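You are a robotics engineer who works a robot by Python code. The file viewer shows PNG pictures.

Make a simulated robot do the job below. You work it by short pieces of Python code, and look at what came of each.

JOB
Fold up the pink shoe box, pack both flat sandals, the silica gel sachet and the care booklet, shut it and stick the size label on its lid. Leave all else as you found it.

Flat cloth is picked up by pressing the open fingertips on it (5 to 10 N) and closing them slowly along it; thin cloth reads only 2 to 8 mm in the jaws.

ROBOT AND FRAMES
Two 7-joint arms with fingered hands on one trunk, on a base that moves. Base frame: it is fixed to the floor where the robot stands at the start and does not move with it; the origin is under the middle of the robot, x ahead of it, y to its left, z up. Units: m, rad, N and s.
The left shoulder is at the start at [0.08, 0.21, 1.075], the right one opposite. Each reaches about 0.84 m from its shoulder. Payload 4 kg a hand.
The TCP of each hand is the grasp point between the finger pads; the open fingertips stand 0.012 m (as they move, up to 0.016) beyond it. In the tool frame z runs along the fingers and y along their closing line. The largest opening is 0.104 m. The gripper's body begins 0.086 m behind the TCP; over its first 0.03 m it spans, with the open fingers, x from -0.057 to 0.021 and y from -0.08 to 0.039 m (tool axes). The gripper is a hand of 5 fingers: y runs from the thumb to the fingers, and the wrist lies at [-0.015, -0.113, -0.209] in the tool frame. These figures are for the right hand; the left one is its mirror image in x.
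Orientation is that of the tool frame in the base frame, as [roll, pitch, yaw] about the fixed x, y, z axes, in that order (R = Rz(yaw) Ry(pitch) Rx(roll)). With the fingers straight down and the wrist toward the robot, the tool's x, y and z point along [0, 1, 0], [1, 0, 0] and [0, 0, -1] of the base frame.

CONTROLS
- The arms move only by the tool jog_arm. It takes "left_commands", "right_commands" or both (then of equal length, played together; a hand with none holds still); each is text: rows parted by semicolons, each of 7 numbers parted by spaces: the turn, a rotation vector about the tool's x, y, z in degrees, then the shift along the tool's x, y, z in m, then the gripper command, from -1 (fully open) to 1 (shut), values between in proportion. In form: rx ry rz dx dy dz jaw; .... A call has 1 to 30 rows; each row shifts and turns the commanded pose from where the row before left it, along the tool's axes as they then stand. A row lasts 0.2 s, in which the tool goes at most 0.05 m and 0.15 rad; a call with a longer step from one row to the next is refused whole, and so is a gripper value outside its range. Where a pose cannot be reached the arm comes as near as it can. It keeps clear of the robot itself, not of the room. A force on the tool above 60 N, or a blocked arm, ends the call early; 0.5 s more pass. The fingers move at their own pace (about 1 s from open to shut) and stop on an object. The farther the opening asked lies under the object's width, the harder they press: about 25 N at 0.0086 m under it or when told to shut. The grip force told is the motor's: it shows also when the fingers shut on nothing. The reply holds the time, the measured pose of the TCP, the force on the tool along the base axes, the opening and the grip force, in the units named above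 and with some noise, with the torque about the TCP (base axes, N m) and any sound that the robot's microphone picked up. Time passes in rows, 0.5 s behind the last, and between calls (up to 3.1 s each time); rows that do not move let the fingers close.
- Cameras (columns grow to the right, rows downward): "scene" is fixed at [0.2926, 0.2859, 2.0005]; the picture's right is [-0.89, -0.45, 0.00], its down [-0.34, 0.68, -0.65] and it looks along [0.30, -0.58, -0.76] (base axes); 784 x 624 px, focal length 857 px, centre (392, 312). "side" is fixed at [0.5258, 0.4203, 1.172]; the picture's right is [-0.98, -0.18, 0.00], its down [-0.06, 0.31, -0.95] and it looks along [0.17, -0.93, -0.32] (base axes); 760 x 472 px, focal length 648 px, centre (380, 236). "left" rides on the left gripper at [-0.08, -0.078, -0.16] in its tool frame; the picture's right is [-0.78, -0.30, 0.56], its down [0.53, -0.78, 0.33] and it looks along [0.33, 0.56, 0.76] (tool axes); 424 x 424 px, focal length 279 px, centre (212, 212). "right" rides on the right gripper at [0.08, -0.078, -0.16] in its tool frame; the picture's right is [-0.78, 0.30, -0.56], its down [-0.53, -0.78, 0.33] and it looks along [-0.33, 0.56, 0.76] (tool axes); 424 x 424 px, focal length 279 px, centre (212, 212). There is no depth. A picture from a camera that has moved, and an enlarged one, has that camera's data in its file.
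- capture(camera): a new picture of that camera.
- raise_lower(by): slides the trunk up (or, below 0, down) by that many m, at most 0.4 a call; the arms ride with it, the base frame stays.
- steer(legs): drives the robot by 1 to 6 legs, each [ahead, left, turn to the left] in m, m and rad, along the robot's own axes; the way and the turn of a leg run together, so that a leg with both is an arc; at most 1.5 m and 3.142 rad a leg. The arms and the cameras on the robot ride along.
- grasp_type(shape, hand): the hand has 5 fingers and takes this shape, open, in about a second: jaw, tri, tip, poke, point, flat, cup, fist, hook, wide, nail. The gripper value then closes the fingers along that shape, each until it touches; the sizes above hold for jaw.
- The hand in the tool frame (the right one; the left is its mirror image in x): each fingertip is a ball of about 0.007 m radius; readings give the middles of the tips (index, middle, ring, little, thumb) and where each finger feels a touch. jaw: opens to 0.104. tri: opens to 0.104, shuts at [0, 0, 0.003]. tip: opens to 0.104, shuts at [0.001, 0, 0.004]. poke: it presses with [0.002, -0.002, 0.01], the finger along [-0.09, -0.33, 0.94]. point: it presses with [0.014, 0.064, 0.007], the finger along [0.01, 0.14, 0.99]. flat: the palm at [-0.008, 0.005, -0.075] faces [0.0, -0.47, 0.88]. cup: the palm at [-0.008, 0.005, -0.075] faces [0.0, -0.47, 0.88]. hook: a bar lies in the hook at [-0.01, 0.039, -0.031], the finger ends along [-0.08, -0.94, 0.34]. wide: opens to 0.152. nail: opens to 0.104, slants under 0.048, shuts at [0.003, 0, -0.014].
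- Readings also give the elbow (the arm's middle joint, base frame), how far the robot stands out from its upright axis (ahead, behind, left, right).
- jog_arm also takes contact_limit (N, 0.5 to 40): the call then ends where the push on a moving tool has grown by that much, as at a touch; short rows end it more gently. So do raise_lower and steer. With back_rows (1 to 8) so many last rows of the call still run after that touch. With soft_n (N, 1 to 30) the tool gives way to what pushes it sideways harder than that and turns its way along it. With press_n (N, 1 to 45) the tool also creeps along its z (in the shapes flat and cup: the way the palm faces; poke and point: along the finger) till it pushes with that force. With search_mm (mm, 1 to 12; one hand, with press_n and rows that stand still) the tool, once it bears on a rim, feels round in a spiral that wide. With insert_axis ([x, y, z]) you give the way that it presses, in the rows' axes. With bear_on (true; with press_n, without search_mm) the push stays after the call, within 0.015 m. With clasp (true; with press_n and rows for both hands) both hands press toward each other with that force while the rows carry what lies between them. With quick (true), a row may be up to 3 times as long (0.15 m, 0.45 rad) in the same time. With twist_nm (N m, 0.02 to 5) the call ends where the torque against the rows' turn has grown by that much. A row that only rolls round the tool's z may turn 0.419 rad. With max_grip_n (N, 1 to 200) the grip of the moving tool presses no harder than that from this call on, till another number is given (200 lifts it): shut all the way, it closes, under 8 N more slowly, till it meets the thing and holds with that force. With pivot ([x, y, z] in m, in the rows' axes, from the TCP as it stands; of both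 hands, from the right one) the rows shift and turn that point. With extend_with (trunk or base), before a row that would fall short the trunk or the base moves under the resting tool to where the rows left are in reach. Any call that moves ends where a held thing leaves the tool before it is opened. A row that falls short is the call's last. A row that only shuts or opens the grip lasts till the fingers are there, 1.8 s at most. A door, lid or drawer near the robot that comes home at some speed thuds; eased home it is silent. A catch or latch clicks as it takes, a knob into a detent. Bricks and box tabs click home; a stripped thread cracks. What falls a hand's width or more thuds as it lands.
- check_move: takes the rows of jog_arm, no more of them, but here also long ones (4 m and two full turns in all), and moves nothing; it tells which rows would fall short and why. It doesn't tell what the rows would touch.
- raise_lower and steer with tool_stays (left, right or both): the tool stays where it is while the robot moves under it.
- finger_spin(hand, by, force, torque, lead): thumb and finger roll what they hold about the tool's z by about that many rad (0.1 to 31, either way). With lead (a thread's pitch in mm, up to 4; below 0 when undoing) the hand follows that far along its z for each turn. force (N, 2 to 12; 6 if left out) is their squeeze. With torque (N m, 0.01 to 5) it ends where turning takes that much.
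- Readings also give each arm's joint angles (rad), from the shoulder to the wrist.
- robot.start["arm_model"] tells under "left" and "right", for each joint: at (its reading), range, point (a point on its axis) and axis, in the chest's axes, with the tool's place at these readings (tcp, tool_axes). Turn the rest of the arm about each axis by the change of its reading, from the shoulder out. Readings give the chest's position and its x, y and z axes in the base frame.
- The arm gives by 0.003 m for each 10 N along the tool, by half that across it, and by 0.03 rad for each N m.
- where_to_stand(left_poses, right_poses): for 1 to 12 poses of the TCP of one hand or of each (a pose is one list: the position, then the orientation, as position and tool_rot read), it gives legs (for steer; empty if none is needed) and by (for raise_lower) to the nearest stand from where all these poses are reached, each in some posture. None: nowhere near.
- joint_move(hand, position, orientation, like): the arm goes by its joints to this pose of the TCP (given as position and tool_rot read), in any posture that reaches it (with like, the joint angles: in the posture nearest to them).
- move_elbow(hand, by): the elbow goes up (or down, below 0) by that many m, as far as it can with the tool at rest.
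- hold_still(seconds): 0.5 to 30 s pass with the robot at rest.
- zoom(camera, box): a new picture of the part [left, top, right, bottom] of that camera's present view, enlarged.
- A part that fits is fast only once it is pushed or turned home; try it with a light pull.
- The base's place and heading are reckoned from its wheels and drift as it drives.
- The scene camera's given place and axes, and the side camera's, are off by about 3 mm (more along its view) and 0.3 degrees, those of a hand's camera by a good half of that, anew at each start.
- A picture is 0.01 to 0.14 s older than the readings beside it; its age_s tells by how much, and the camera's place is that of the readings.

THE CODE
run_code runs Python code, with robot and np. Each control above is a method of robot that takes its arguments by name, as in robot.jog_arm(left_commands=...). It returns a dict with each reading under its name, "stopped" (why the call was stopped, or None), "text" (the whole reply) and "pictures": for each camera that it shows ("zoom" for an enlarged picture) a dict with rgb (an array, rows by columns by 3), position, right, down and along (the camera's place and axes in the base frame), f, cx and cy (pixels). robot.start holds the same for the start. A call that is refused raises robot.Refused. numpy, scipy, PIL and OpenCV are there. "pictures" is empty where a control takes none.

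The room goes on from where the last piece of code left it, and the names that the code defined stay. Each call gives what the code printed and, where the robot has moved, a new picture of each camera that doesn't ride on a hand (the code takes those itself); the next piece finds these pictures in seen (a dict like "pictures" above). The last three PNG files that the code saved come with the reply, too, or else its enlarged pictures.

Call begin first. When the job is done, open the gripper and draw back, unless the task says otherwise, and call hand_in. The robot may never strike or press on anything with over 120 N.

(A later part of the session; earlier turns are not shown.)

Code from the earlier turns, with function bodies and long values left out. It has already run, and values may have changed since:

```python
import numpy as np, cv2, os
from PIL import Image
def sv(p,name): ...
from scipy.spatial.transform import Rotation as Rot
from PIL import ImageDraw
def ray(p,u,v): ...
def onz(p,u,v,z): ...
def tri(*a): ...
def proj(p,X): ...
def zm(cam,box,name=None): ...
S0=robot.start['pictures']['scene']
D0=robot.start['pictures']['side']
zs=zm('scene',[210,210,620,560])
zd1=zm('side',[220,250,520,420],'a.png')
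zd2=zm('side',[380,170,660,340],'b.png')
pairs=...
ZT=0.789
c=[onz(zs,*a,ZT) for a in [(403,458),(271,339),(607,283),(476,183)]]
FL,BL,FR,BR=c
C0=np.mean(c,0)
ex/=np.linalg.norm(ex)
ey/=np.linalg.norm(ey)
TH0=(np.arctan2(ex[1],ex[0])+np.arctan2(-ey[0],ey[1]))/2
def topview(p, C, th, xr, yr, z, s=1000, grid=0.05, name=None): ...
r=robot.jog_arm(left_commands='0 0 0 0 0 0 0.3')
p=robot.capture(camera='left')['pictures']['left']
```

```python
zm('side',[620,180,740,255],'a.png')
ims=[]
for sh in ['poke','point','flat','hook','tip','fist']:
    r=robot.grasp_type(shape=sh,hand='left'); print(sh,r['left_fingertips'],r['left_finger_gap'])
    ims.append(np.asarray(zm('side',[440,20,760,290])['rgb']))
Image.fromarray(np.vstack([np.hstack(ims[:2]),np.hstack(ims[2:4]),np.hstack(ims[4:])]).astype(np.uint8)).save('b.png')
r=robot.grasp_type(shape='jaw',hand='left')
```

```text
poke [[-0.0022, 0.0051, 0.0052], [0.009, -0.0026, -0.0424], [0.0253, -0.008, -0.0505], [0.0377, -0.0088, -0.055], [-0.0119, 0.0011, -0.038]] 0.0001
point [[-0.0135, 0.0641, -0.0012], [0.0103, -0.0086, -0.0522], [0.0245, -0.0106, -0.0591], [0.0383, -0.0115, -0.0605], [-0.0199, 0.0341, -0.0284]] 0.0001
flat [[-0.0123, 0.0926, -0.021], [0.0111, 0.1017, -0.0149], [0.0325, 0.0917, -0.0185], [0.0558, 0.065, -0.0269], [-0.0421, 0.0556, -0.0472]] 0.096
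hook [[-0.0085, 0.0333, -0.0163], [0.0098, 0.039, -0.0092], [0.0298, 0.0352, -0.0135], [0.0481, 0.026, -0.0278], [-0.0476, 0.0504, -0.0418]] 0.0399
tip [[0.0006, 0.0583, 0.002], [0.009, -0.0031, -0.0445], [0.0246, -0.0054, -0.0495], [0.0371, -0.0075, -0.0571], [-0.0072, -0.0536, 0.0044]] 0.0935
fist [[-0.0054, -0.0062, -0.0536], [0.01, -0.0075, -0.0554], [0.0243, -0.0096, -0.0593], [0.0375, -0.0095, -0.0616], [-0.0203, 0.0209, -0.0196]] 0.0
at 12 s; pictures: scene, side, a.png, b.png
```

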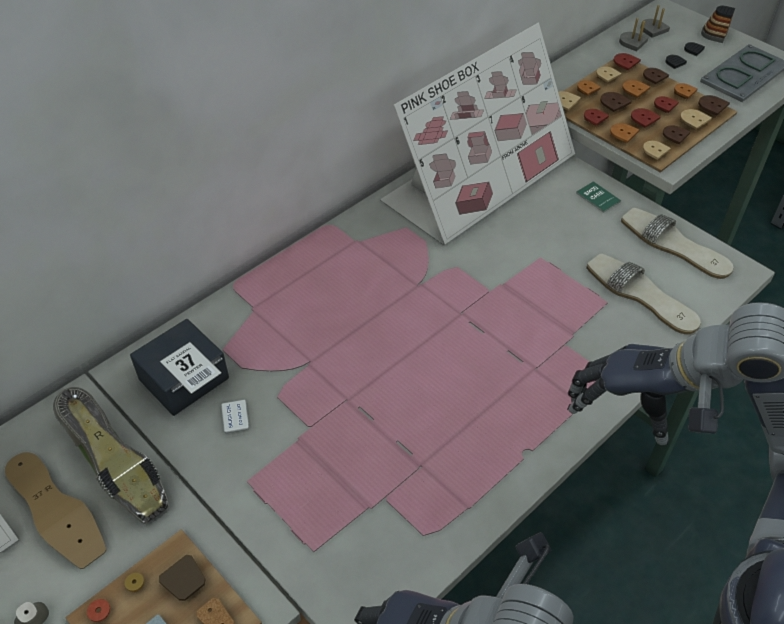

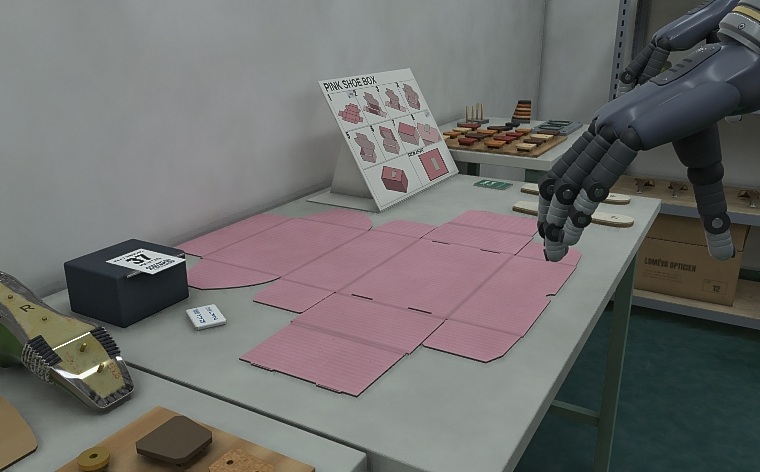

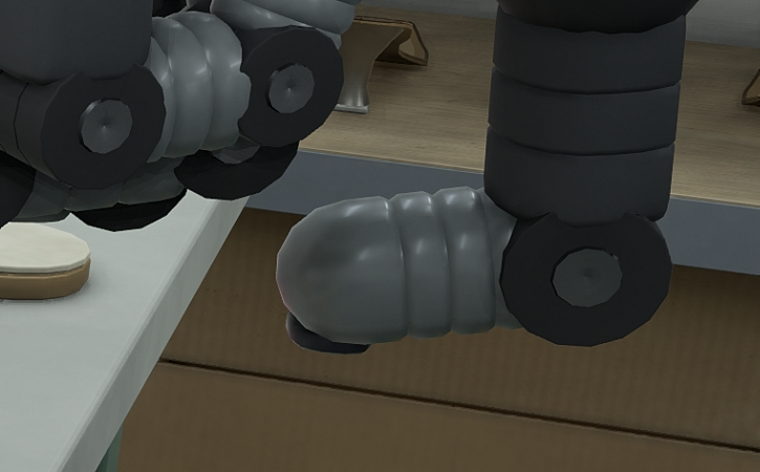

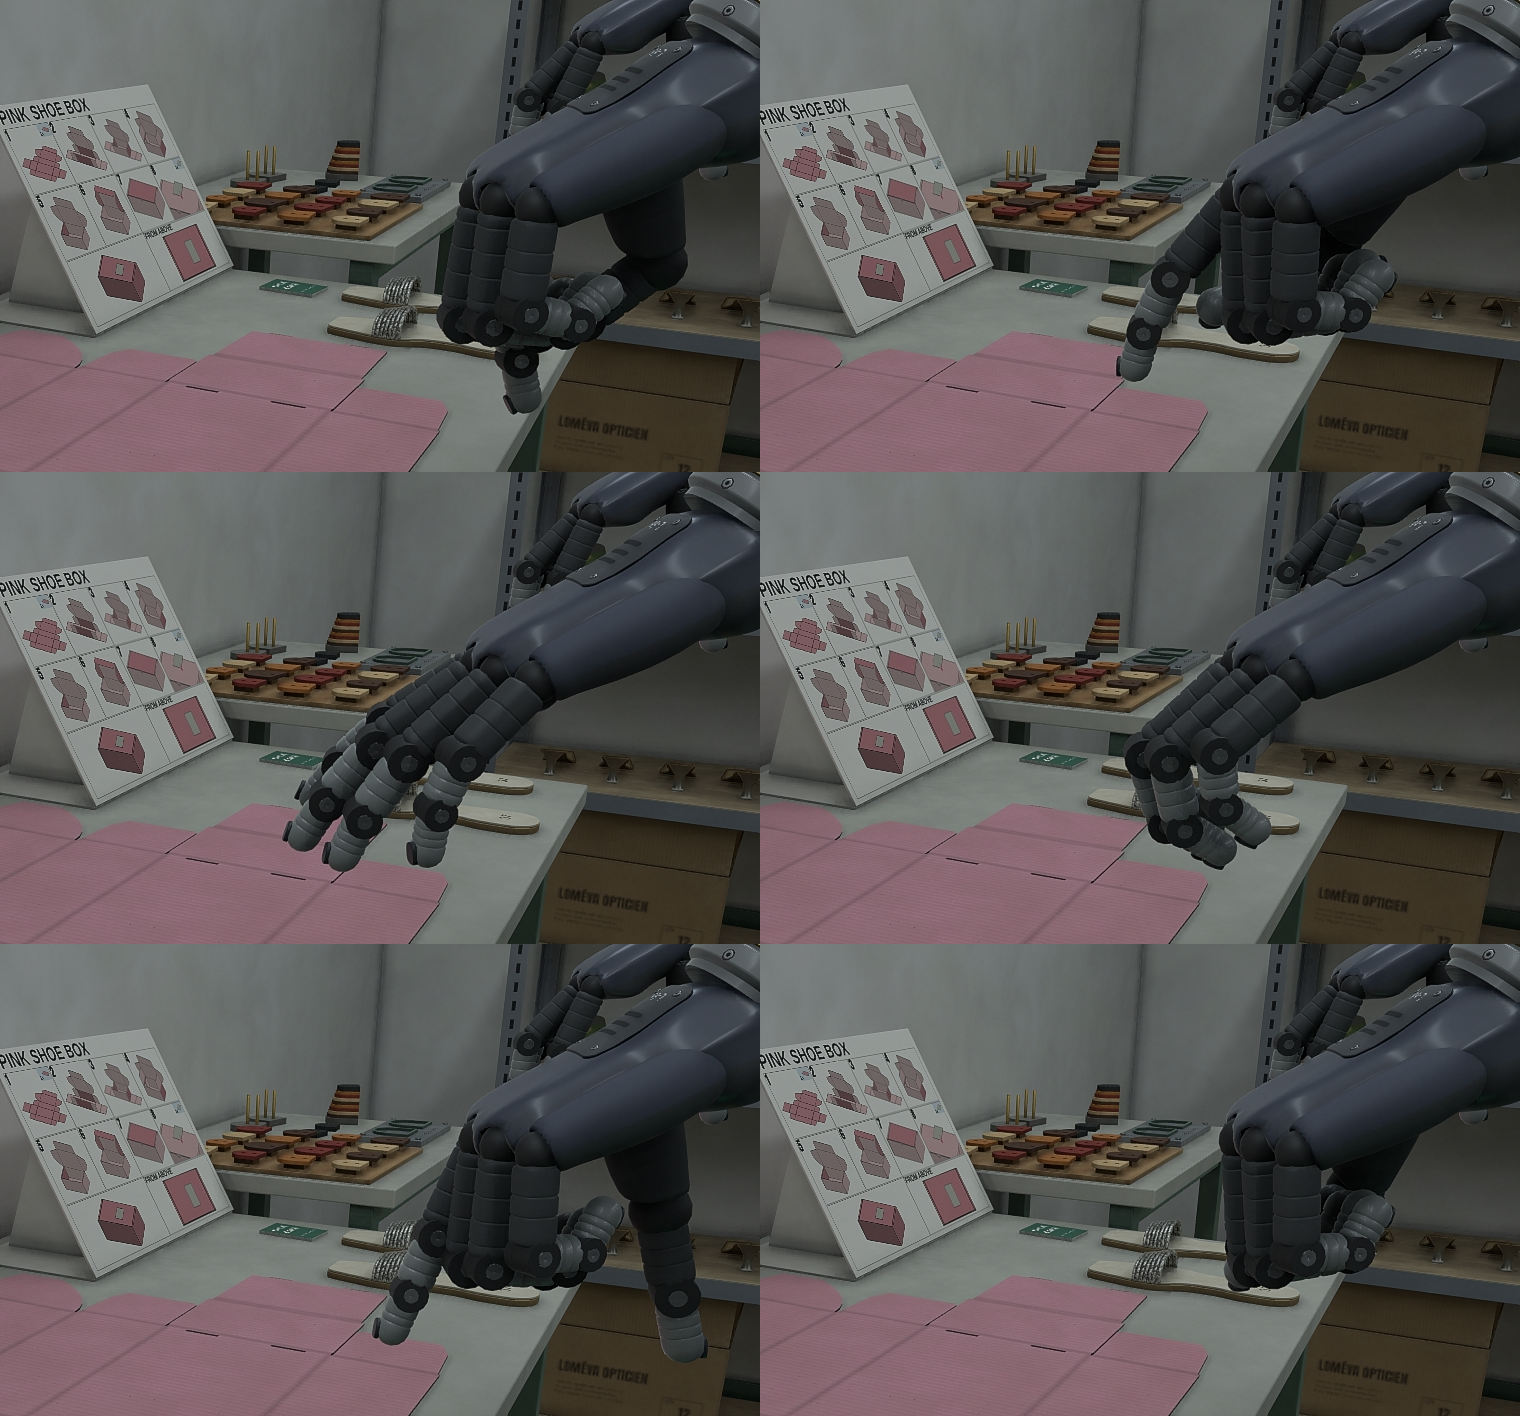

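```python
lib=r'''
RT=Rot.from_euler('z',TH0).as_matrix()
ZTAB=0.786
OT=np.array([C0[0],C0[1],ZTAB])      # table frame origin (camera world)
OFF={'left':np.zeros(3),'right':np.zeros(3)}   # reading(T) - true(T)
def b2t(p): return RT.T@(np.array(p)-OT)
def t2b(p): return RT@np.array(p,float)+OT
LAST={}
JAW={'left':-1.0,'right':-1.0}
def upd(r):
    if 'left_position' in r: LAST.update(r)
    return r
def pose(h):
    return b2t(LAST[h+'_position'])-OFF[h], RT.T@Rot.from_euler('xyz',LAST[h+'_tool_rot']).as_matrix()
def force(h):
    k=h+'_mean force'
    return RT.T@np.array(LAST[h+'_wrist_force'])
def tips(h):
    p,R=pose(h); return p+np.array(LAST[h+'_fingertips'])@R.T
RD=np.array([[0,1,0],[1,0,0],[0,0,-1.]]).T
def Rx(a): return Rot.from_euler('x',a,degrees=True).as_matrix()
def Ry(a): return Rot.from_euler('y',a,degrees=True).as_matrix()
def Rz(a): return Rot.from_euler('z',a,degrees=True).as_matrix()
def ori(yaw=0,pitch=0,roll=0):
    # yaw about vertical; pitch>0: fingers swing forward (away from wrist side); roll>0: fingers swing to the hand's left
    return Rz(yaw)@Ry(-pitch)@Rx(roll)@RD
def ypr(R):
    a=Rot.from_matrix(R@RD.T).as_euler('ZYX',degrees=True); return np.array([a[0],-a[1],a[2]]).round(1)
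def interp(p0,R0,p1,R1,n):
    rv=Rot.from_matrix(R0.T@R1).as_rotvec()
    return [(p0+(p1-p0)*k/n,R0@Rot.from_rotvec(rv*k/n).as_matrix()) for k in range(1,n+1)]
def nsteps(p0,R0,p1,R1,step,astep):
    a=np.degrees(np.linalg.norm(Rot.from_matrix(R0.T@R1).as_rotvec()))
    return max(1,int(np.ceil(max(np.linalg.norm(p1-p0)/step,a/astep)-1e-6)))
def torows(p,R,seq,jaws):
    rows=[]
    for (p1,R1),j in zip(seq,jaws):
        rv=np.degrees(Rot.from_matrix(R.T@R1).as_rotvec()); d=R.T@(p1-p)
        rows.append('%.4f %.4f %.4f %.6f %.6f %.6f %.4f'%(*rv,*d,j)); p,R=p1,R1
    return rows
def st(h=None):
    for k in ([h] if h else ['left','right']):
        p,R=pose(k)
        ex={kk[len(k)+1:]:v for kk,v in LAST['_last'].items() if kk.startswith(k+'_') and any(s in kk for s in ('touch','feel'))}
        mf=LAST['_last'].get(k+'_mean force')
        print(k,'p',p.round(4),'ypr',ypr(R),'F',(force(k) if mf is None else RT.T@np.array(mf)).round(1),'m' if mf is not None else '','gap',LAST[k+'_finger_gap'],'gf',LAST[k+'_grasp_force'],LAST[k+'_shape'],ex if ex else '')
KNOWN=('clock','left_','right_','trunk travel','robot x','stands out','chest ','left joints allow','right joints allow')
def call(fn,**kw):
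    r=getattr(robot,fn)(**kw); upd(r); LAST['_last']=r
    ex=[l for l in r['text'].split('\n') if l.strip() and not l.startswith(KNOWN)]
    if ex: print('  >>',' | '.join(ex))
    return r
def plan(h,wps,step,astep):
    p,R=pose(h); seq=[];jaws=[];j=JAW[h]
    for w in wps:
        p1=p if w[0] is None else np.array(w[0],float); R1=R if (len(w)<2 or w[1] is None) else w[1]
        j1=j if (len(w)<3 or w[2] is None) else w[2]
        n=nsteps(p,R,p1,R1,step,astep)
        seq+=interp(p,R,p1,R1,n); jaws+=[j+(j1-j)*k/n for k in range(1,n+1)]; p,R,j=p1,R1,j1
    return seq,jaws
def path(h,wps,step=0.025,astep=6,show=True,tail=0,**kw):
    seq,jaws=plan(h,wps,step,astep)
    seq+=[seq[-1]]*tail; jaws+=[jaws[-1]]*tail
    rows=torows(*pose(h),seq,jaws)
    for i in range(0,len(rows),30):
        r=call('jog_arm',**{h+'_commands':';'.join(rows[i:i+30])},**kw)
        JAW[h]=jaws[min(i+29,len(jaws)-1)]
        if r['stopped']: break
    if show: st(h)
    return r
def go(h,p=None,R=None,jaw=None,**kw): return path(h,[(p,R,jaw)],**kw)
def rel(h,d,R=None,jaw=None,**kw): return go(h,pose(h)[0]+np.array(d,float),R,jaw,**kw)
def grip(h,j,n=2,**kw):
    r=call('jog_arm',**{h+'_commands':';'.join(['0 0 0 0 0 0 %.4f'%j]*n)},**kw); JAW[h]=j; st(h); return r
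def jw(gap): return float(np.clip(1-2*gap/0.104,-1,1))
def shape(h,s):
    r=call('grasp_type',shape=s,hand=h); JAW[h]=-1.0; return r
def chk(h,wps):
    seq,jaws=plan(h,wps,0.05,8)
    if len(seq)>30: seq,jaws=plan(h,wps,0.15,25)
    r=robot.check_move(**{h+'_commands':';'.join(torows(*pose(h),seq,jaws))}); print(r['text']); return r
def topose(h,p,R):
    return list(map(float,t2b(np.array(p)+OFF[h]))),list(map(float,Rot.from_matrix(RT@R).as_euler('xyz')))
def jmove(h,p,R,**kw):
    P,E=topose(h,p,R); r=call('joint_move',hand=h,position=P,orientation=E,**kw); st(h); return r
def cap(cam,name=None):
    p=robot.capture(camera=cam)['pictures'][cam]
    if name: sv(p,name)
    return p
def look(cam,pT,half,name=None):
    P={'scene':S0,'side':D0}.get(cam) or cap(cam)
    X=t2b(pT); u,v=proj(P,X); z=(X-P['position'])@P['along']; hh=half*P['f']/z
    H,W=P['rgb'].shape[:2]; hw=hh*W/H
    hw=min(hw,W/2);hh=min(hh,H/2)
    u=np.clip(u,hw,W-hw);v=np.clip(v,hh,H-hh)
    return zm(cam,[u-hw,v-hh,u+hw,v+hh],name)
def base():
    x,y,th=LAST['robot x, y, heading']; return b2t([x,y,0])[:2],np.degrees(th-TH0),LAST['chest position'][2]
def mark(p,ptsT,name,col=(0,255,0),lines=()):
    im=Image.fromarray(np.asarray(p['rgb']).astype(np.uint8));d=ImageDraw.Draw(im)
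    for X in ptsT:
        u,v=proj(p,t2b(X)); d.ellipse([u-2,v-2,u+2,v+2],outline=col)
    for L in lines:
        d.line([tuple(proj(p,t2b(X))) for X in L],fill=col)
    im.save(name)
def triT(*a):
    X,e=tri(*a); return b2t(X),e
def onzT(p,u,v,z): return b2t(onz(p,u,v,z+ZTAB))
def onplaneT(p,u,v,n,c):
    o,d=ray(p,u,v); o=b2t(o); d=RT.T@d; n=np.array(n,float); return o+d*(c-n@o)/(n@d)
'''
open('lib.py','w').write(lib); exec(lib)
call('raise_lower',by=0.15); st(); print(base())
call('steer',legs=[[0,0,float(TH0)],[0.15,-0.30,0]]); st(); print(base()); print(LAST['stands out'])
```

```text
left p [-0.3404  0.4044  0.3844] ypr [19.5 -0.3  0.2] F [-0.4 -0.3 -0.8]  gap 0.1017 gf 0.1 jaw 
right p [-0.3237  0.0194  0.4275] ypr [19.4 -0.2  0.1] F [0.4 0.4 0.1]  gap 0.1037 gf 0.0 jaw 
(array([-0.7544,  0.3005]), np.float64(19.389552276389864), 1.2244)
left p [-0.1761 -0.0397  0.3843] ypr [-0.3 -0.1  0.2] F [ 0.5 -0.7 -0.3]  gap 0.1017 gf 0.0 jaw 
right p [-0.2889 -0.406   0.427 ] ypr [-0.1 -0.1  0.2] F [-0.7  0.4 -1. ]  gap 0.1037 gf 0.1 jaw 
(array([-0.6015,  0.0044]), np.float64(0.02357880096803777), 1.2255)
[0.502, 0.27, 0.291, 0.564]
at 18 s; pictures: scene, side
```

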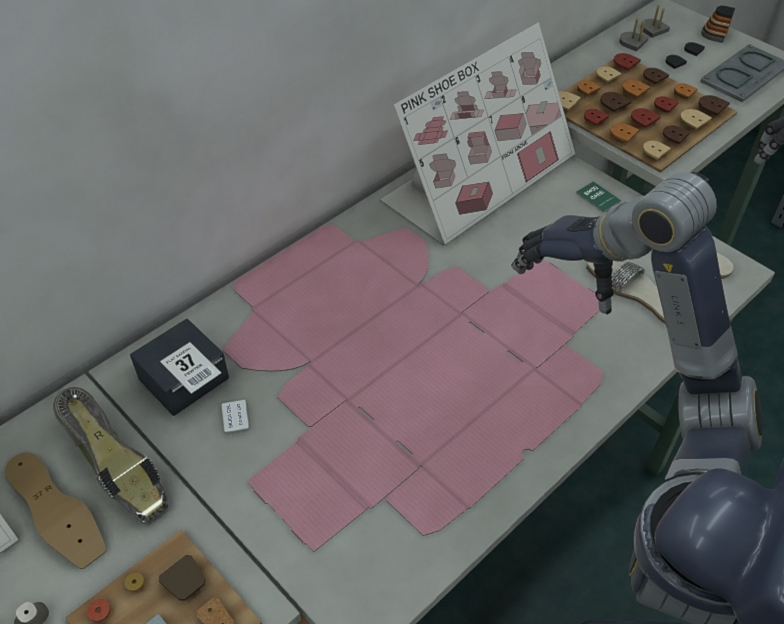

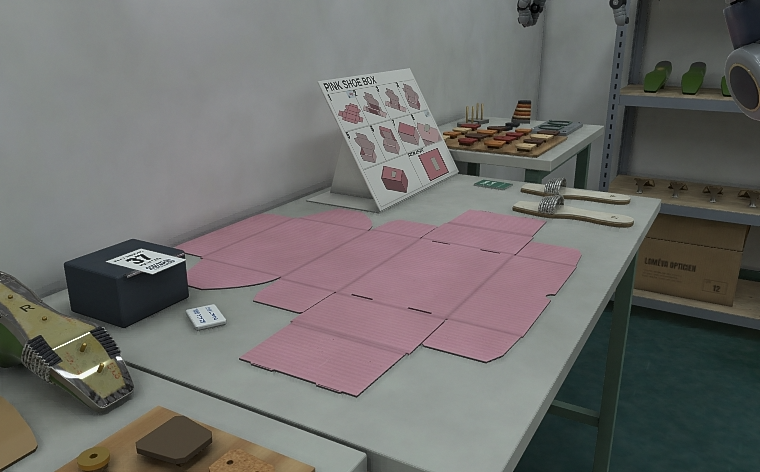

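```python
lib2=r'''
AM=robot.start['arm_model']
def chest():
    return b2t(LAST['chest position']), RT.T@np.array(LAST['chest axes']).T
def fk(h,q,ch=None):
    m=AM[h]; R=np.eye(3); t=np.zeros(3); pts=[];axs=[]
    for i in range(7):
        a=np.array(m['axis'][i]);a/=np.linalg.norm(a);P=np.array(m['point'][i])
        pts.append(R@P+t);axs.append(R@a)
        Ri=Rot.from_rotvec(a*(q[i]-m['at'][i])).as_matrix()
        t=R@(P-Ri@P)+t; R=R@Ri
    p=R@np.array(m['tcp'])+t; Rt=R@np.array(m['tool_axes']).T
    c,Rc=ch or chest()
    return Rc@p+c-OFF[h],Rc@Rt,np.array(pts)@Rc.T+c-OFF[h],np.array(axs)@Rc.T
def ik(h,p,R,q0=None,ch=None,it=120,margin=0.03):
    rg=np.array(AM[h]['range']); q=np.array(LAST[h+'_joint angles'] if q0 is None else q0,float)
    for k in range(it):
        P,Rt,pts,axs=fk(h,q,ch)
        e=np.r_[np.array(p)-P,0.25*Rot.from_matrix(R@Rt.T).as_rotvec()]
        if np.linalg.norm(e)<2e-4: break
        J=np.vstack([np.cross(axs,P-pts).T,0.25*axs.T])
        for _ in range(2):
            dq=J.T@np.linalg.solve(J@J.T+1e-4*np.eye(6),e)
            bad=((q>=rg[:,1]-margin-1e-6)&(dq>0))|((q<=rg[:,0]+margin+1e-6)&(dq<0))
            if not bad.any(): break
            J[:,bad]=0
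        dq*=min(1,0.25/max(1e-9,np.abs(dq).max()))
        q=np.clip(q+dq,rg[:,0]+margin,rg[:,1]-margin)
    return q,np.linalg.norm(e)
def jq(h): return np.array(LAST[h+'_joint angles'])
'''
open('lib2.py','w').write(lib2); exec(lib2)
for h in ('left','right'):
    o=fk(h,jq(h)); print(o[0],pose(h)[0]); print(o[2])
chk('left',[([-0.10,0.20,0.20],ori(-30))])
chk('right',[([-0.10,-0.20,0.20],ori(30))])
```

```text
[-0.1776 -0.0374  0.386 ] [-0.1761 -0.0397  0.3843]
[[-0.5201  0.2121  0.5098]
 [-0.5201  0.2122  0.4398]
 [-0.4875  0.1335  0.4107]
 [-0.4219 -0.0482  0.3259]
 [-0.3858 -0.028   0.4149]
 [-0.2908 -0.0224  0.5954]
 [-0.2487 -0.0225  0.5395]]
[-0.2903 -0.4044  0.4277] [-0.2889 -0.406   0.427 ]
[[-0.5212 -0.2079  0.5093]
 [-0.5213 -0.2078  0.4393]
 [-0.5225 -0.2969  0.4266]
 [-0.5345 -0.5021  0.3792]
 [-0.4946 -0.4624  0.4596]
 [-0.4037 -0.4195  0.637 ]
 [-0.3615 -0.4195  0.5811]]
every row is in reach
left fingertips at the last pose, as now bent (base frame): [[0.618, -0.359, 0.984], [0.631, -0.348, 0.983], [0.643, -0.337, 0.987], [0.654, -0.326, 1.006], [0.545, -0.265, 0.985]]
every row is in reach
right fingertips at the last pose, as now bent (base frame): [[0.506, -0.672, 0.984], [0.51, -0.688, 0.983], [0.513, -0.705, 0.987], [0.514, -0.72, 1.006], [0.392, -0.699, 0.985]]
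at 18 s; pictures: scene, side
```

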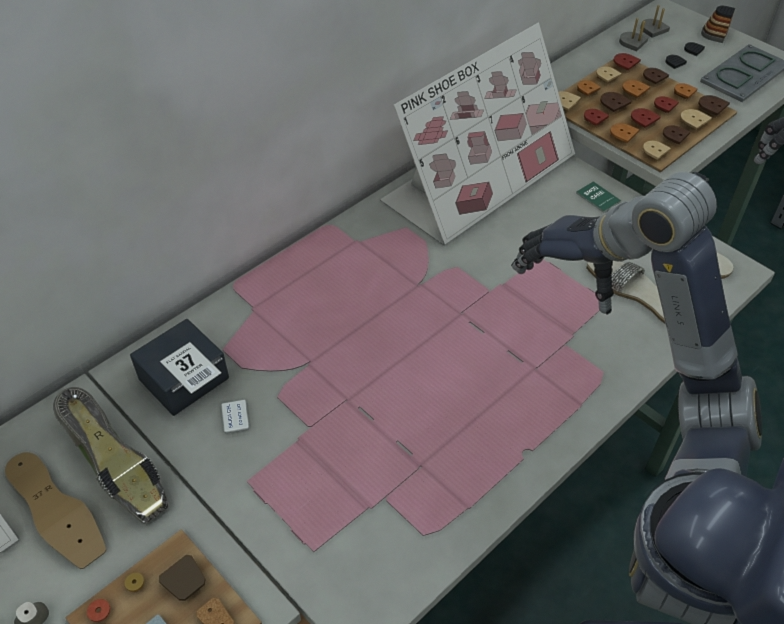

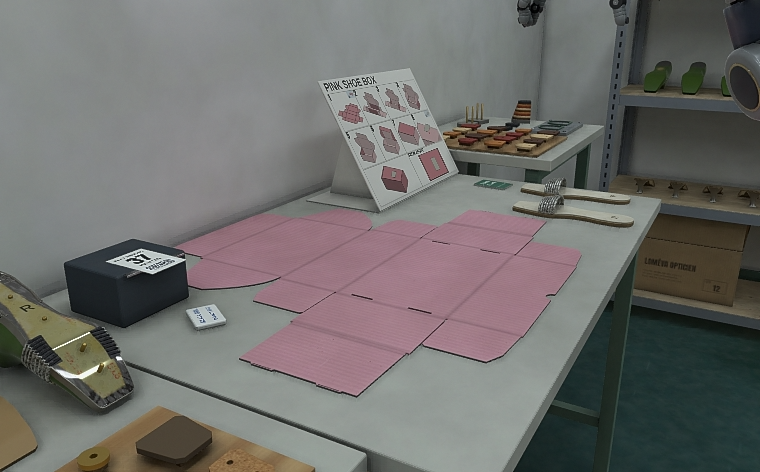

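```python
go('left',[-0.10,0.20,0.20],ori(-30),step=0.035); print(jq('left'),b2t(LAST['left_elbow']))
go('right',[-0.10,-0.20,0.20],ori(30),step=0.035); print(jq('right'),b2t(LAST['right_elbow']))
pl=cap('left');pr=cap('right')
BL_=[[[-0.088,-0.143,0.003],[0.088,-0.143,0.003],[0.088,0.143,0.003],[-0.088,0.143,0.003],[-0.088,-0.143,0.003]],[[-0.195,-0.14,0.003],[-0.195,0.14,0.003]]]
topview(pl,C0,TH0,(-0.3,0.3),(-0.3,0.4),ZT,1200,name='a.png')
topview(pr,C0,TH0,(-0.3,0.3),(-0.4,0.3),ZT,1200,name='b.png')
Image.fromarray(np.hstack([pl['rgb'],pr['rgb']]).astype(np.uint8)).save('c.png')
```

```text
left p [-0.0986  0.2036  0.2   ] ypr [-29.6  -0.3  -0.2] F [ 0.3 -0.1  0. ]  gap 0.1017 gf 0.0 jaw 
[-0.686  1.101  1.297  1.824 -0.489 -1.82  -1.306] [-0.3303  0.0305  0.2991]
right p [-0.1    -0.1997  0.1976] ypr [29.9 -0.4 -0.1] F [ 0.2 -0.6  0.2]  gap 0.1038 gf 0.1 jaw 
[ 1.033  1.044 -1.244  1.824  1.049 -1.335  0.072] [-0.4098 -0.4357  0.284 ]
at 23 s; pictures: scene, side, a.png, b.png, c.png
```

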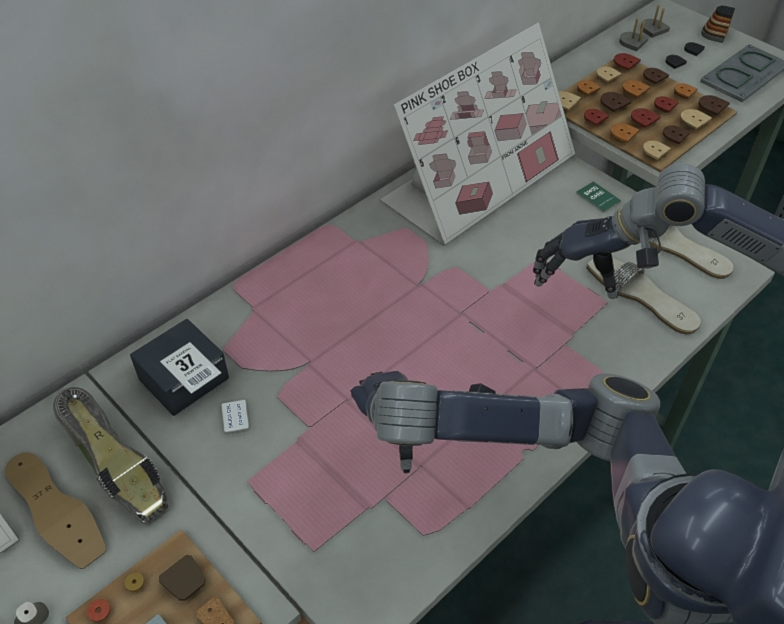

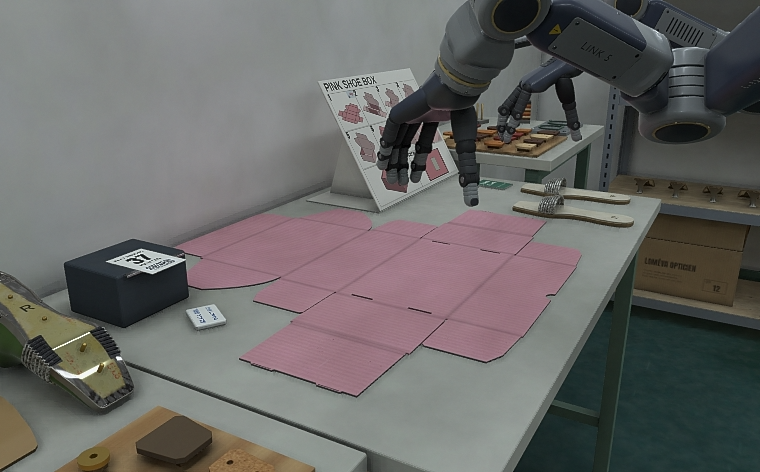

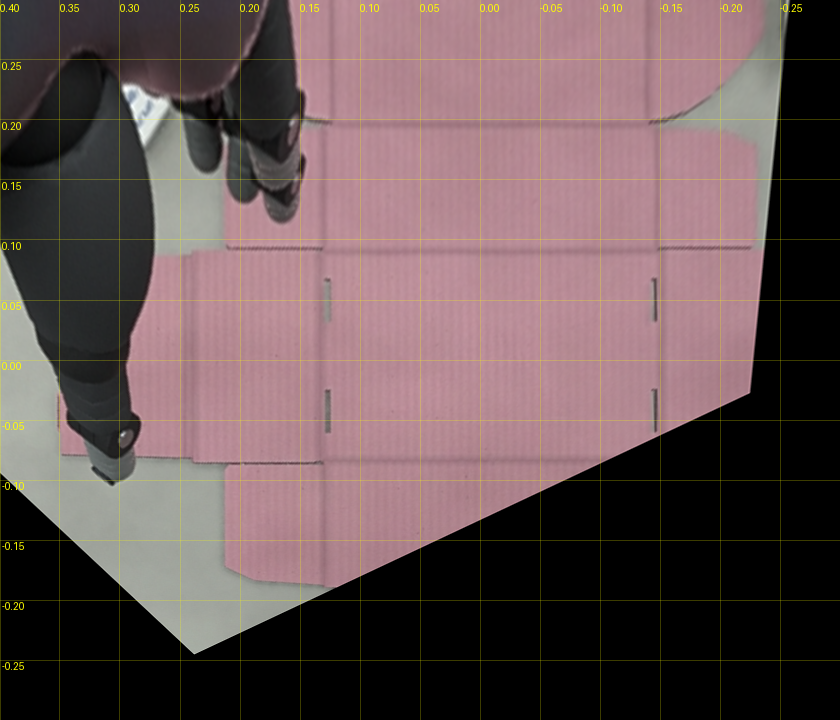

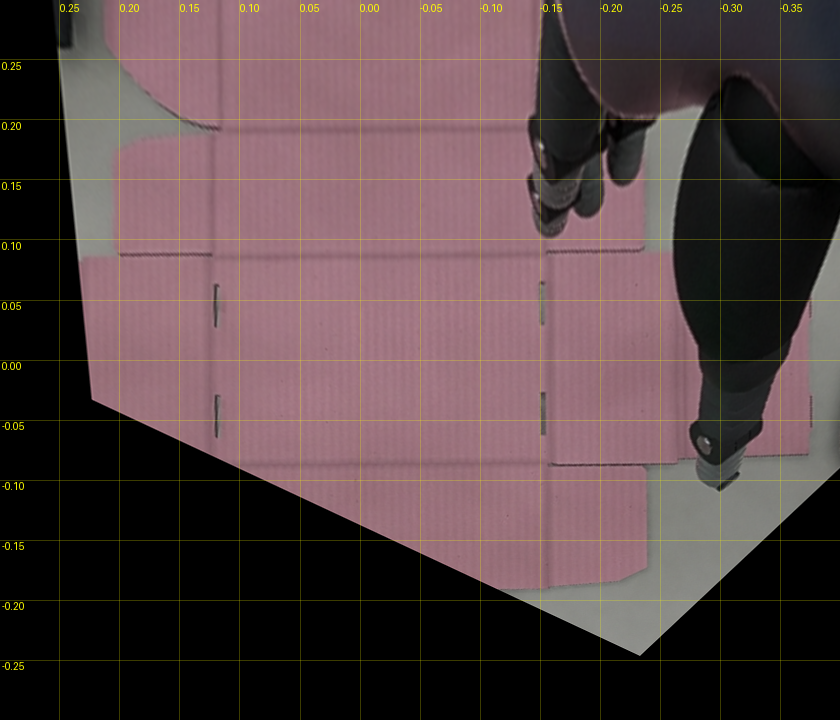

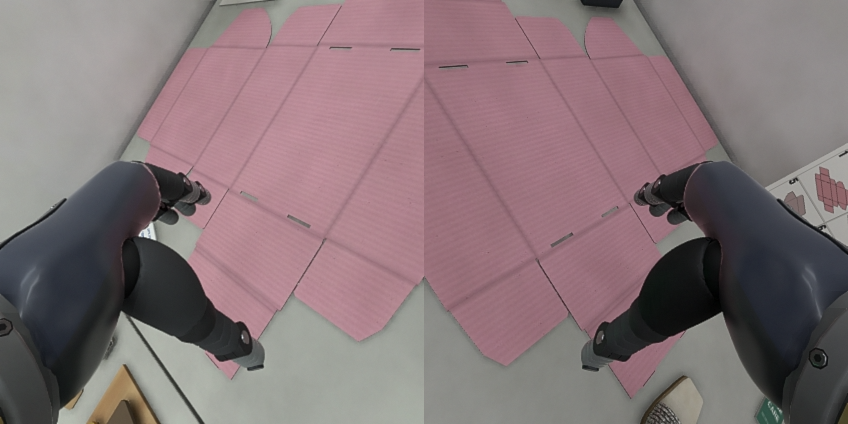

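```python
jmove('left',[-0.10,0.20,0.22],ori(-30),like=[1.033,1.044,-1.244,1.824,1.049,-1.335,0.072]); print(jq('left'),b2t(LAST['left_elbow']))
```

```text
left p [-0.1004  0.2009  0.2197] ypr [-29.9  -0.1   0.2] F [-0.9  0.3 -0.3]  gap 0.1017 gf 0.1 jaw 
[ 0.991  1.052 -1.168  1.836  1.052 -1.405  0.093] [-0.3939  0.4364  0.2844]
at 28 s; pictures: scene, side
```

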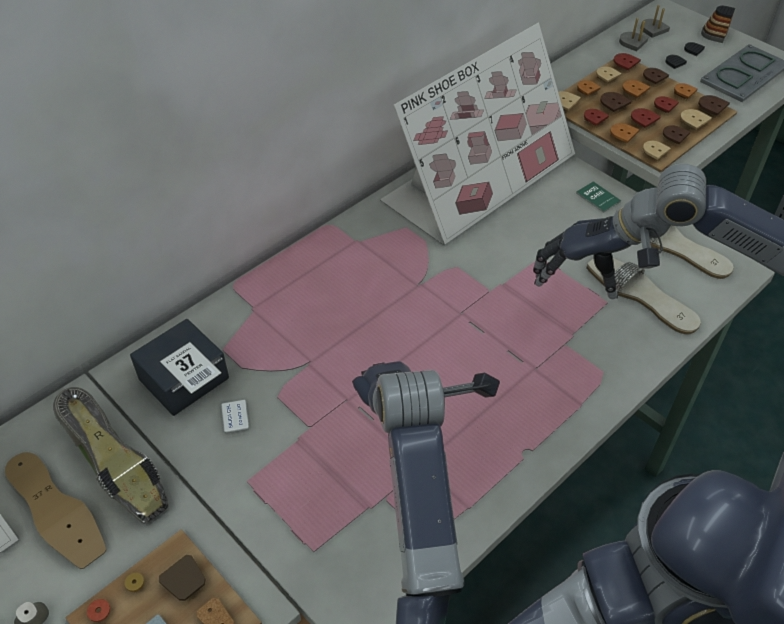

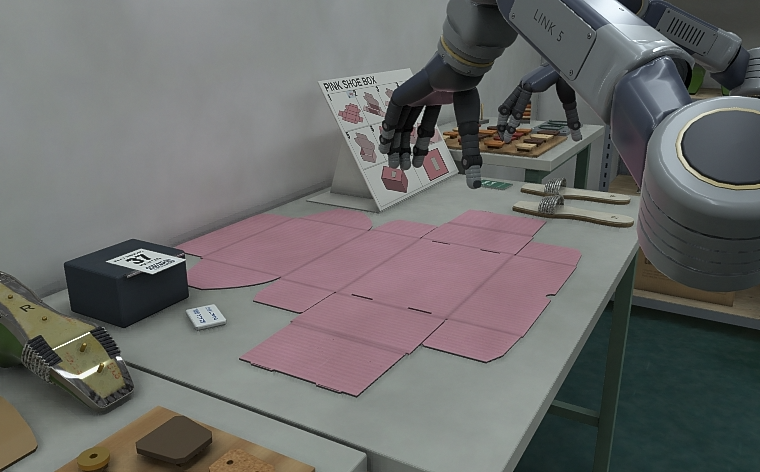

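```python
call('steer',legs=[[0.05,0,0]]); print(base())
OFF['left'][:]=[0.002,-0.013,0];OFF['right'][:]=[0.002,-0.013,0]
shape('left','poke'); shape('right','poke')
go('left',[-0.02,0.10,0.03],ori(-45)); 
r=go('left',[-0.02,0.10,-0.005],step=0.002,contact_limit=2); print(tips('left')[0]); print(r['text'])
```

```text
(array([-0.5517,  0.0046]), np.float64(-0.03371697854504461), 1.2268)
left p [-0.021   0.0997  0.0285] ypr [-44.9  -0.   -0.2] F [-0.6 -0.4 -0.5]  gap 0.0 gf 0.0 poke 
  >> stopped in row 13 (left hand): the force on the tool changed by as much as was asked; the commanded pose now lies on the row's line, as far along as the tool got
left p [-0.019   0.0992  0.009 ] ypr [-44.8  -0.   -0.2] F [-0.3  1.1  0.2]  gap 0.0 gf 0.1 poke 
[-0.0216  0.097   0.0072]
clock: 38.0
left_position: [0.6245, -0.448, 0.795]
left_tool_rot: [-3.141, 0.003, 0.449]
left_wrist_force: [0.1, 1.1, 0.2]
left_moment: [0.0, 0.02, 0.02]
left_finger_gap: 0.0
left_grasp_force: 0.1
left_shape: poke
left_fingertips: [[-0.0033, -0.0003, 0.0018], [0.0087, -0.0038, -0.0476], [0.0251, -0.007, -0.0552], [0.037, -0.0091, -0.061], [-0.0059, -0.0031, -0.0414]]
left_joint angles: [0.705, 0.75, -1.41, 1.356, 0.88, -0.887, -0.232]
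left_elbow: [0.4195, -0.084, 1.0038]
right_position: [0.5001, -0.707, 0.9859]
right_tool_rot: [-3.141, -0.005, 1.754]
right_wrist_force: [0.7, -0.2, 0.4]
right_moment: [0.01, 0.02, 0.01]
right_finger_gap: 0.0002
right_grasp_force: 0.1
right_shape: poke
right_fingertips: [[0.0021, 0.0014, 0.0031], [-0.0094, -0.0044, -0.0468], [-0.0249, -0.0071, -0.055], [-0.037, -0.0077, -0.0608], [0.0065, -0.003, -0.0413]]
right_joint angles: [1.035, 1.04, -1.243, 1.822, 1.051, -1.332, 0.066]
right_elbow: [0.1264, -0.8277, 1.0681]
left joints allow a turn about the tool's z of: [1.745, -2.967]
trunk travel left (down, up): [-0.601, 0.239]
robot x, y, heading: [0.093, -0.3469, -0.34]
stands out: [0.594, 0.27, 0.433, 0.517]
chest position: [0.096, -0.3501, 1.2261]
chest axes: [[0.9422, -0.3351, -0.0027], [0.3351, 0.9422, 0.0004], [0.0024, -0.0012, 1.0]]
stopped in row 13 (left hand): the force on the tool changed by as much as was asked; the commanded pose now lies on the row's line, as far along as the tool got
at 38 s; pictures: scene, side
```

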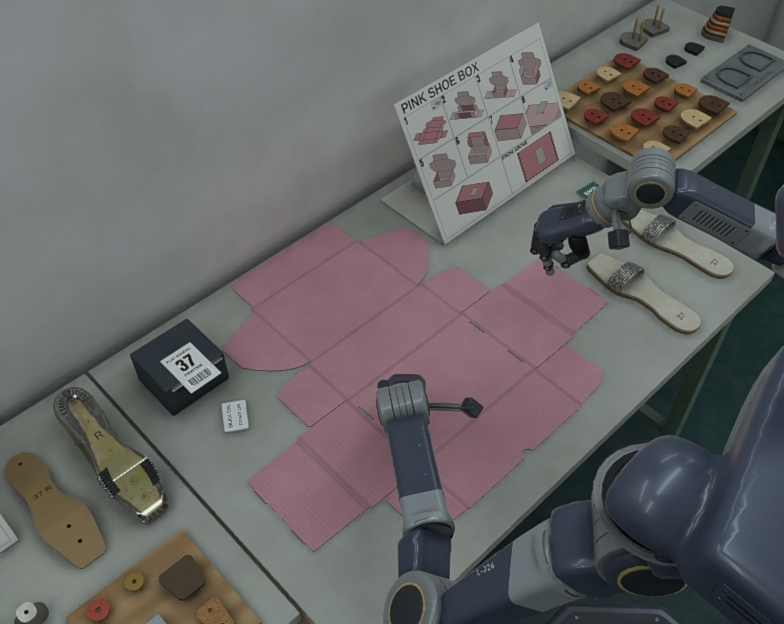

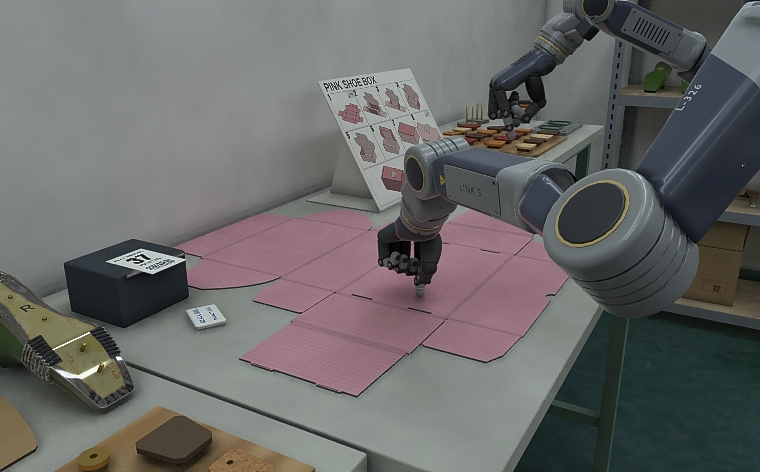

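```python
OFF['left'][2]=-0.003;OFF['right'][2]=-0.003
def hcap(h,name=None):
    p=cap(h,name); p=dict(p); p['position']=np.array(p['position'])-RT@OFF[h]; return p
def hzoom(h,pT,half,name=None):
    p=dict(look(h,np.array(pT)+OFF[h],half,name)); p['position']=np.array(p['position'])-RT@OFF[h]; return p
def press(h,n,rows=4,**kw):
    r=call('jog_arm',**{h+'_commands':';'.join(['0 0 0 0 0 0 %.4f'%JAW[h]]*rows)},press_n=n,**kw); st(h); return r
def still(t=0.6):
    call('hold_still',seconds=t); st()
rel('left',[0,0,0.02]); go('left',[0.02,0.08,0.03],ori(-65)); go('left',[0.02,0.08,0.012],step=0.004,contact_limit=2)
press('left',12,6,bear_on=True); print(tips('left')[0])
shape('right','nail'); 
go('right',[-0.19,-0.08,0.08],ori(0,4),jw(0.046)); grip('right',jw(0.046)); print(LAST['right_fingertips'])
go('right',[-0.185,-0.08,0.02]); 
r=go('right',[-0.185,-0.08,-0.005],step=0.002,contact_limit=2); print(tips('right'))
look('side',[-0.2,-0.08,0.02],0.05,'a.png'); hcap('right','b.png'); hcap('left','c.png')
```

```text
left p [-0.021   0.0992  0.0327] ypr [-44.8   0.1  -0.2] F [ 0.8  0.3 -0.4]  gap 0.0 gf 0.1 poke 
left p [0.0207 0.0801 0.0282] ypr [-65.5  -0.2   0.3] F [0.5 0.1 0.1]  gap 0.0 gf 0.0 poke 
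left p [0.0211 0.0797 0.0135] ypr [-65.4  -0.2   0.3] F [-0.4 -0.4 -0.6]  gap 0.0 gf 0.1 poke 
left p [0.0201 0.0802 0.011 ] ypr [-65.2   0.4   0.2] F [-0.7 -2.7  9.2] m gap 0.0 gf 0.1 poke {'touch': [[-0.0048, 0.0032, 0.0111], None, None, None, None]}
[0.0186 0.079  0.0081]
right p [-0.1911 -0.0811  0.0779] ypr [ 0.1  4.1 -0.3] F [-0.5 -0.9 -0.9]  gap 0.0452 gf 0.1 nail 
right p [-0.1912 -0.0808  0.0782] ypr [ 0.3  4.  -0.3] F [0.4 0.  0.1] m gap 0.0446 gf 0.1 nail 
[[0.0008, 0.0296, -0.0134], [-0.0088, -0.0045, -0.0469], [-0.0251, -0.0073, -0.0551], [-0.0362, -0.0085, -0.0618], [0.0011, -0.0308, -0.0142]]
right p [-0.1839 -0.0816  0.0201] ypr [ 0.3  4.  -0.3] F [ 0.4  0.4 -0.5]  gap 0.0446 gf 0.1 nail 
right p [-0.1864 -0.0794 -0.0048] ypr [ 0.3  4.  -0.3] F [-0.1  0.1  0.4]  gap 0.0446 gf 0.0 nail 
[[-0.1578 -0.0783  0.0106]
 [-0.1941 -0.088   0.0417]
 [-0.1974 -0.1042  0.0498]
 [-0.199  -0.1153  0.0564]
 [-0.2181 -0.0784  0.0072]]
at 51 s; pictures: scene, side, a.png, b.png, c.png
```

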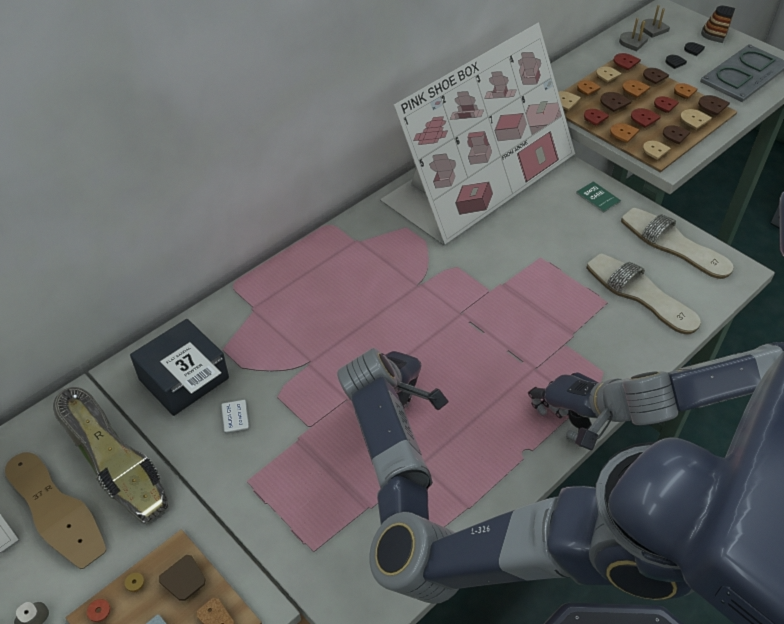

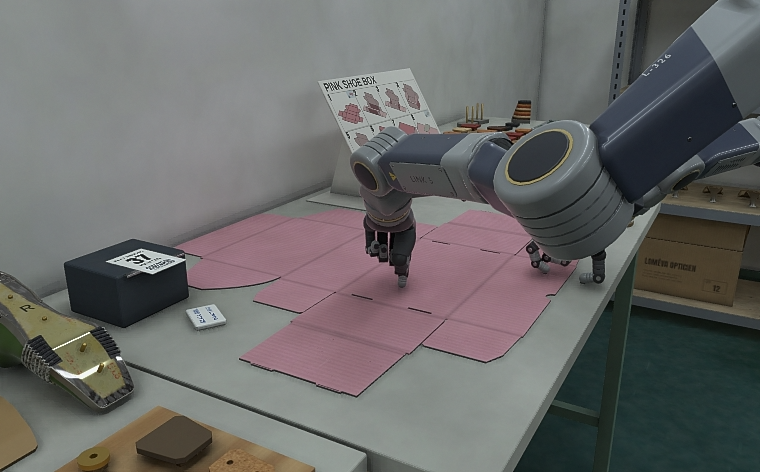

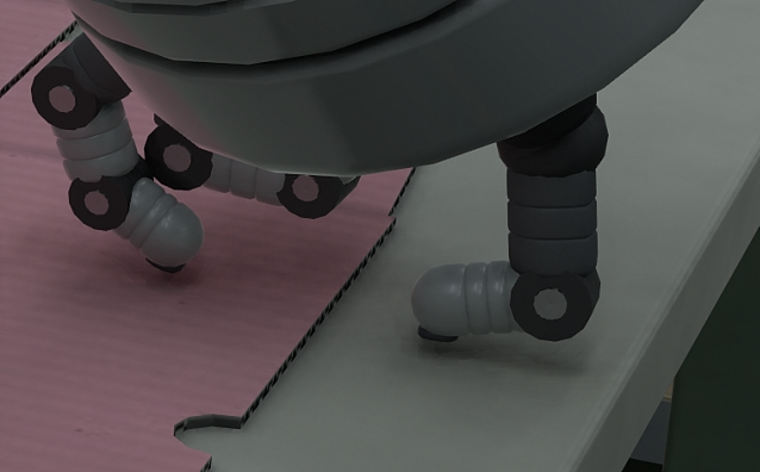

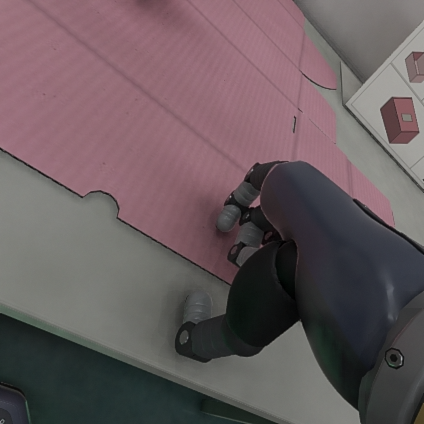

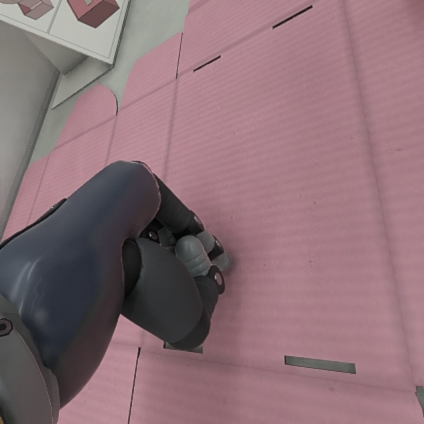

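```python
r=rel('right',[0,0,-0.010],step=0.001,contact_limit=2); print(tips('right')[[0,4]])
press('right',3,4); print(tips('right')[[0,4]])
look('side',[-0.2,-0.08,0.01],0.04,'a.png')
```

```text
>> stopped in row 6 (right hand): the force on the tool changed by as much as was asked; the commanded pose now lies on the row's line, as far along as the tool got
right p [-0.1854 -0.0778 -0.0078] ypr [ 0.3  4.  -0.3] F [ 0.  -0.3 -0.1]  gap 0.0446 gf 0.1 nail {'touch': [None, None, None, None, [-0.0011, -0.0279, -0.0058]]}
[[-0.1568 -0.0768  0.0076]
 [-0.2169 -0.0764  0.0054]]
right p [-0.1849 -0.0777 -0.0079] ypr [ 0.3  3.9 -0.3] F [-0.1 -0.1  2.8] m gap 0.046 gf 0.0 nail {'touch': [None, None, None, None, [-0.0021, -0.0263, -0.0061]]}
[[-0.1562 -0.0767  0.0075]
 [-0.2164 -0.0763  0.0054]]
at 54 s; pictures: scene, side, a.png
```

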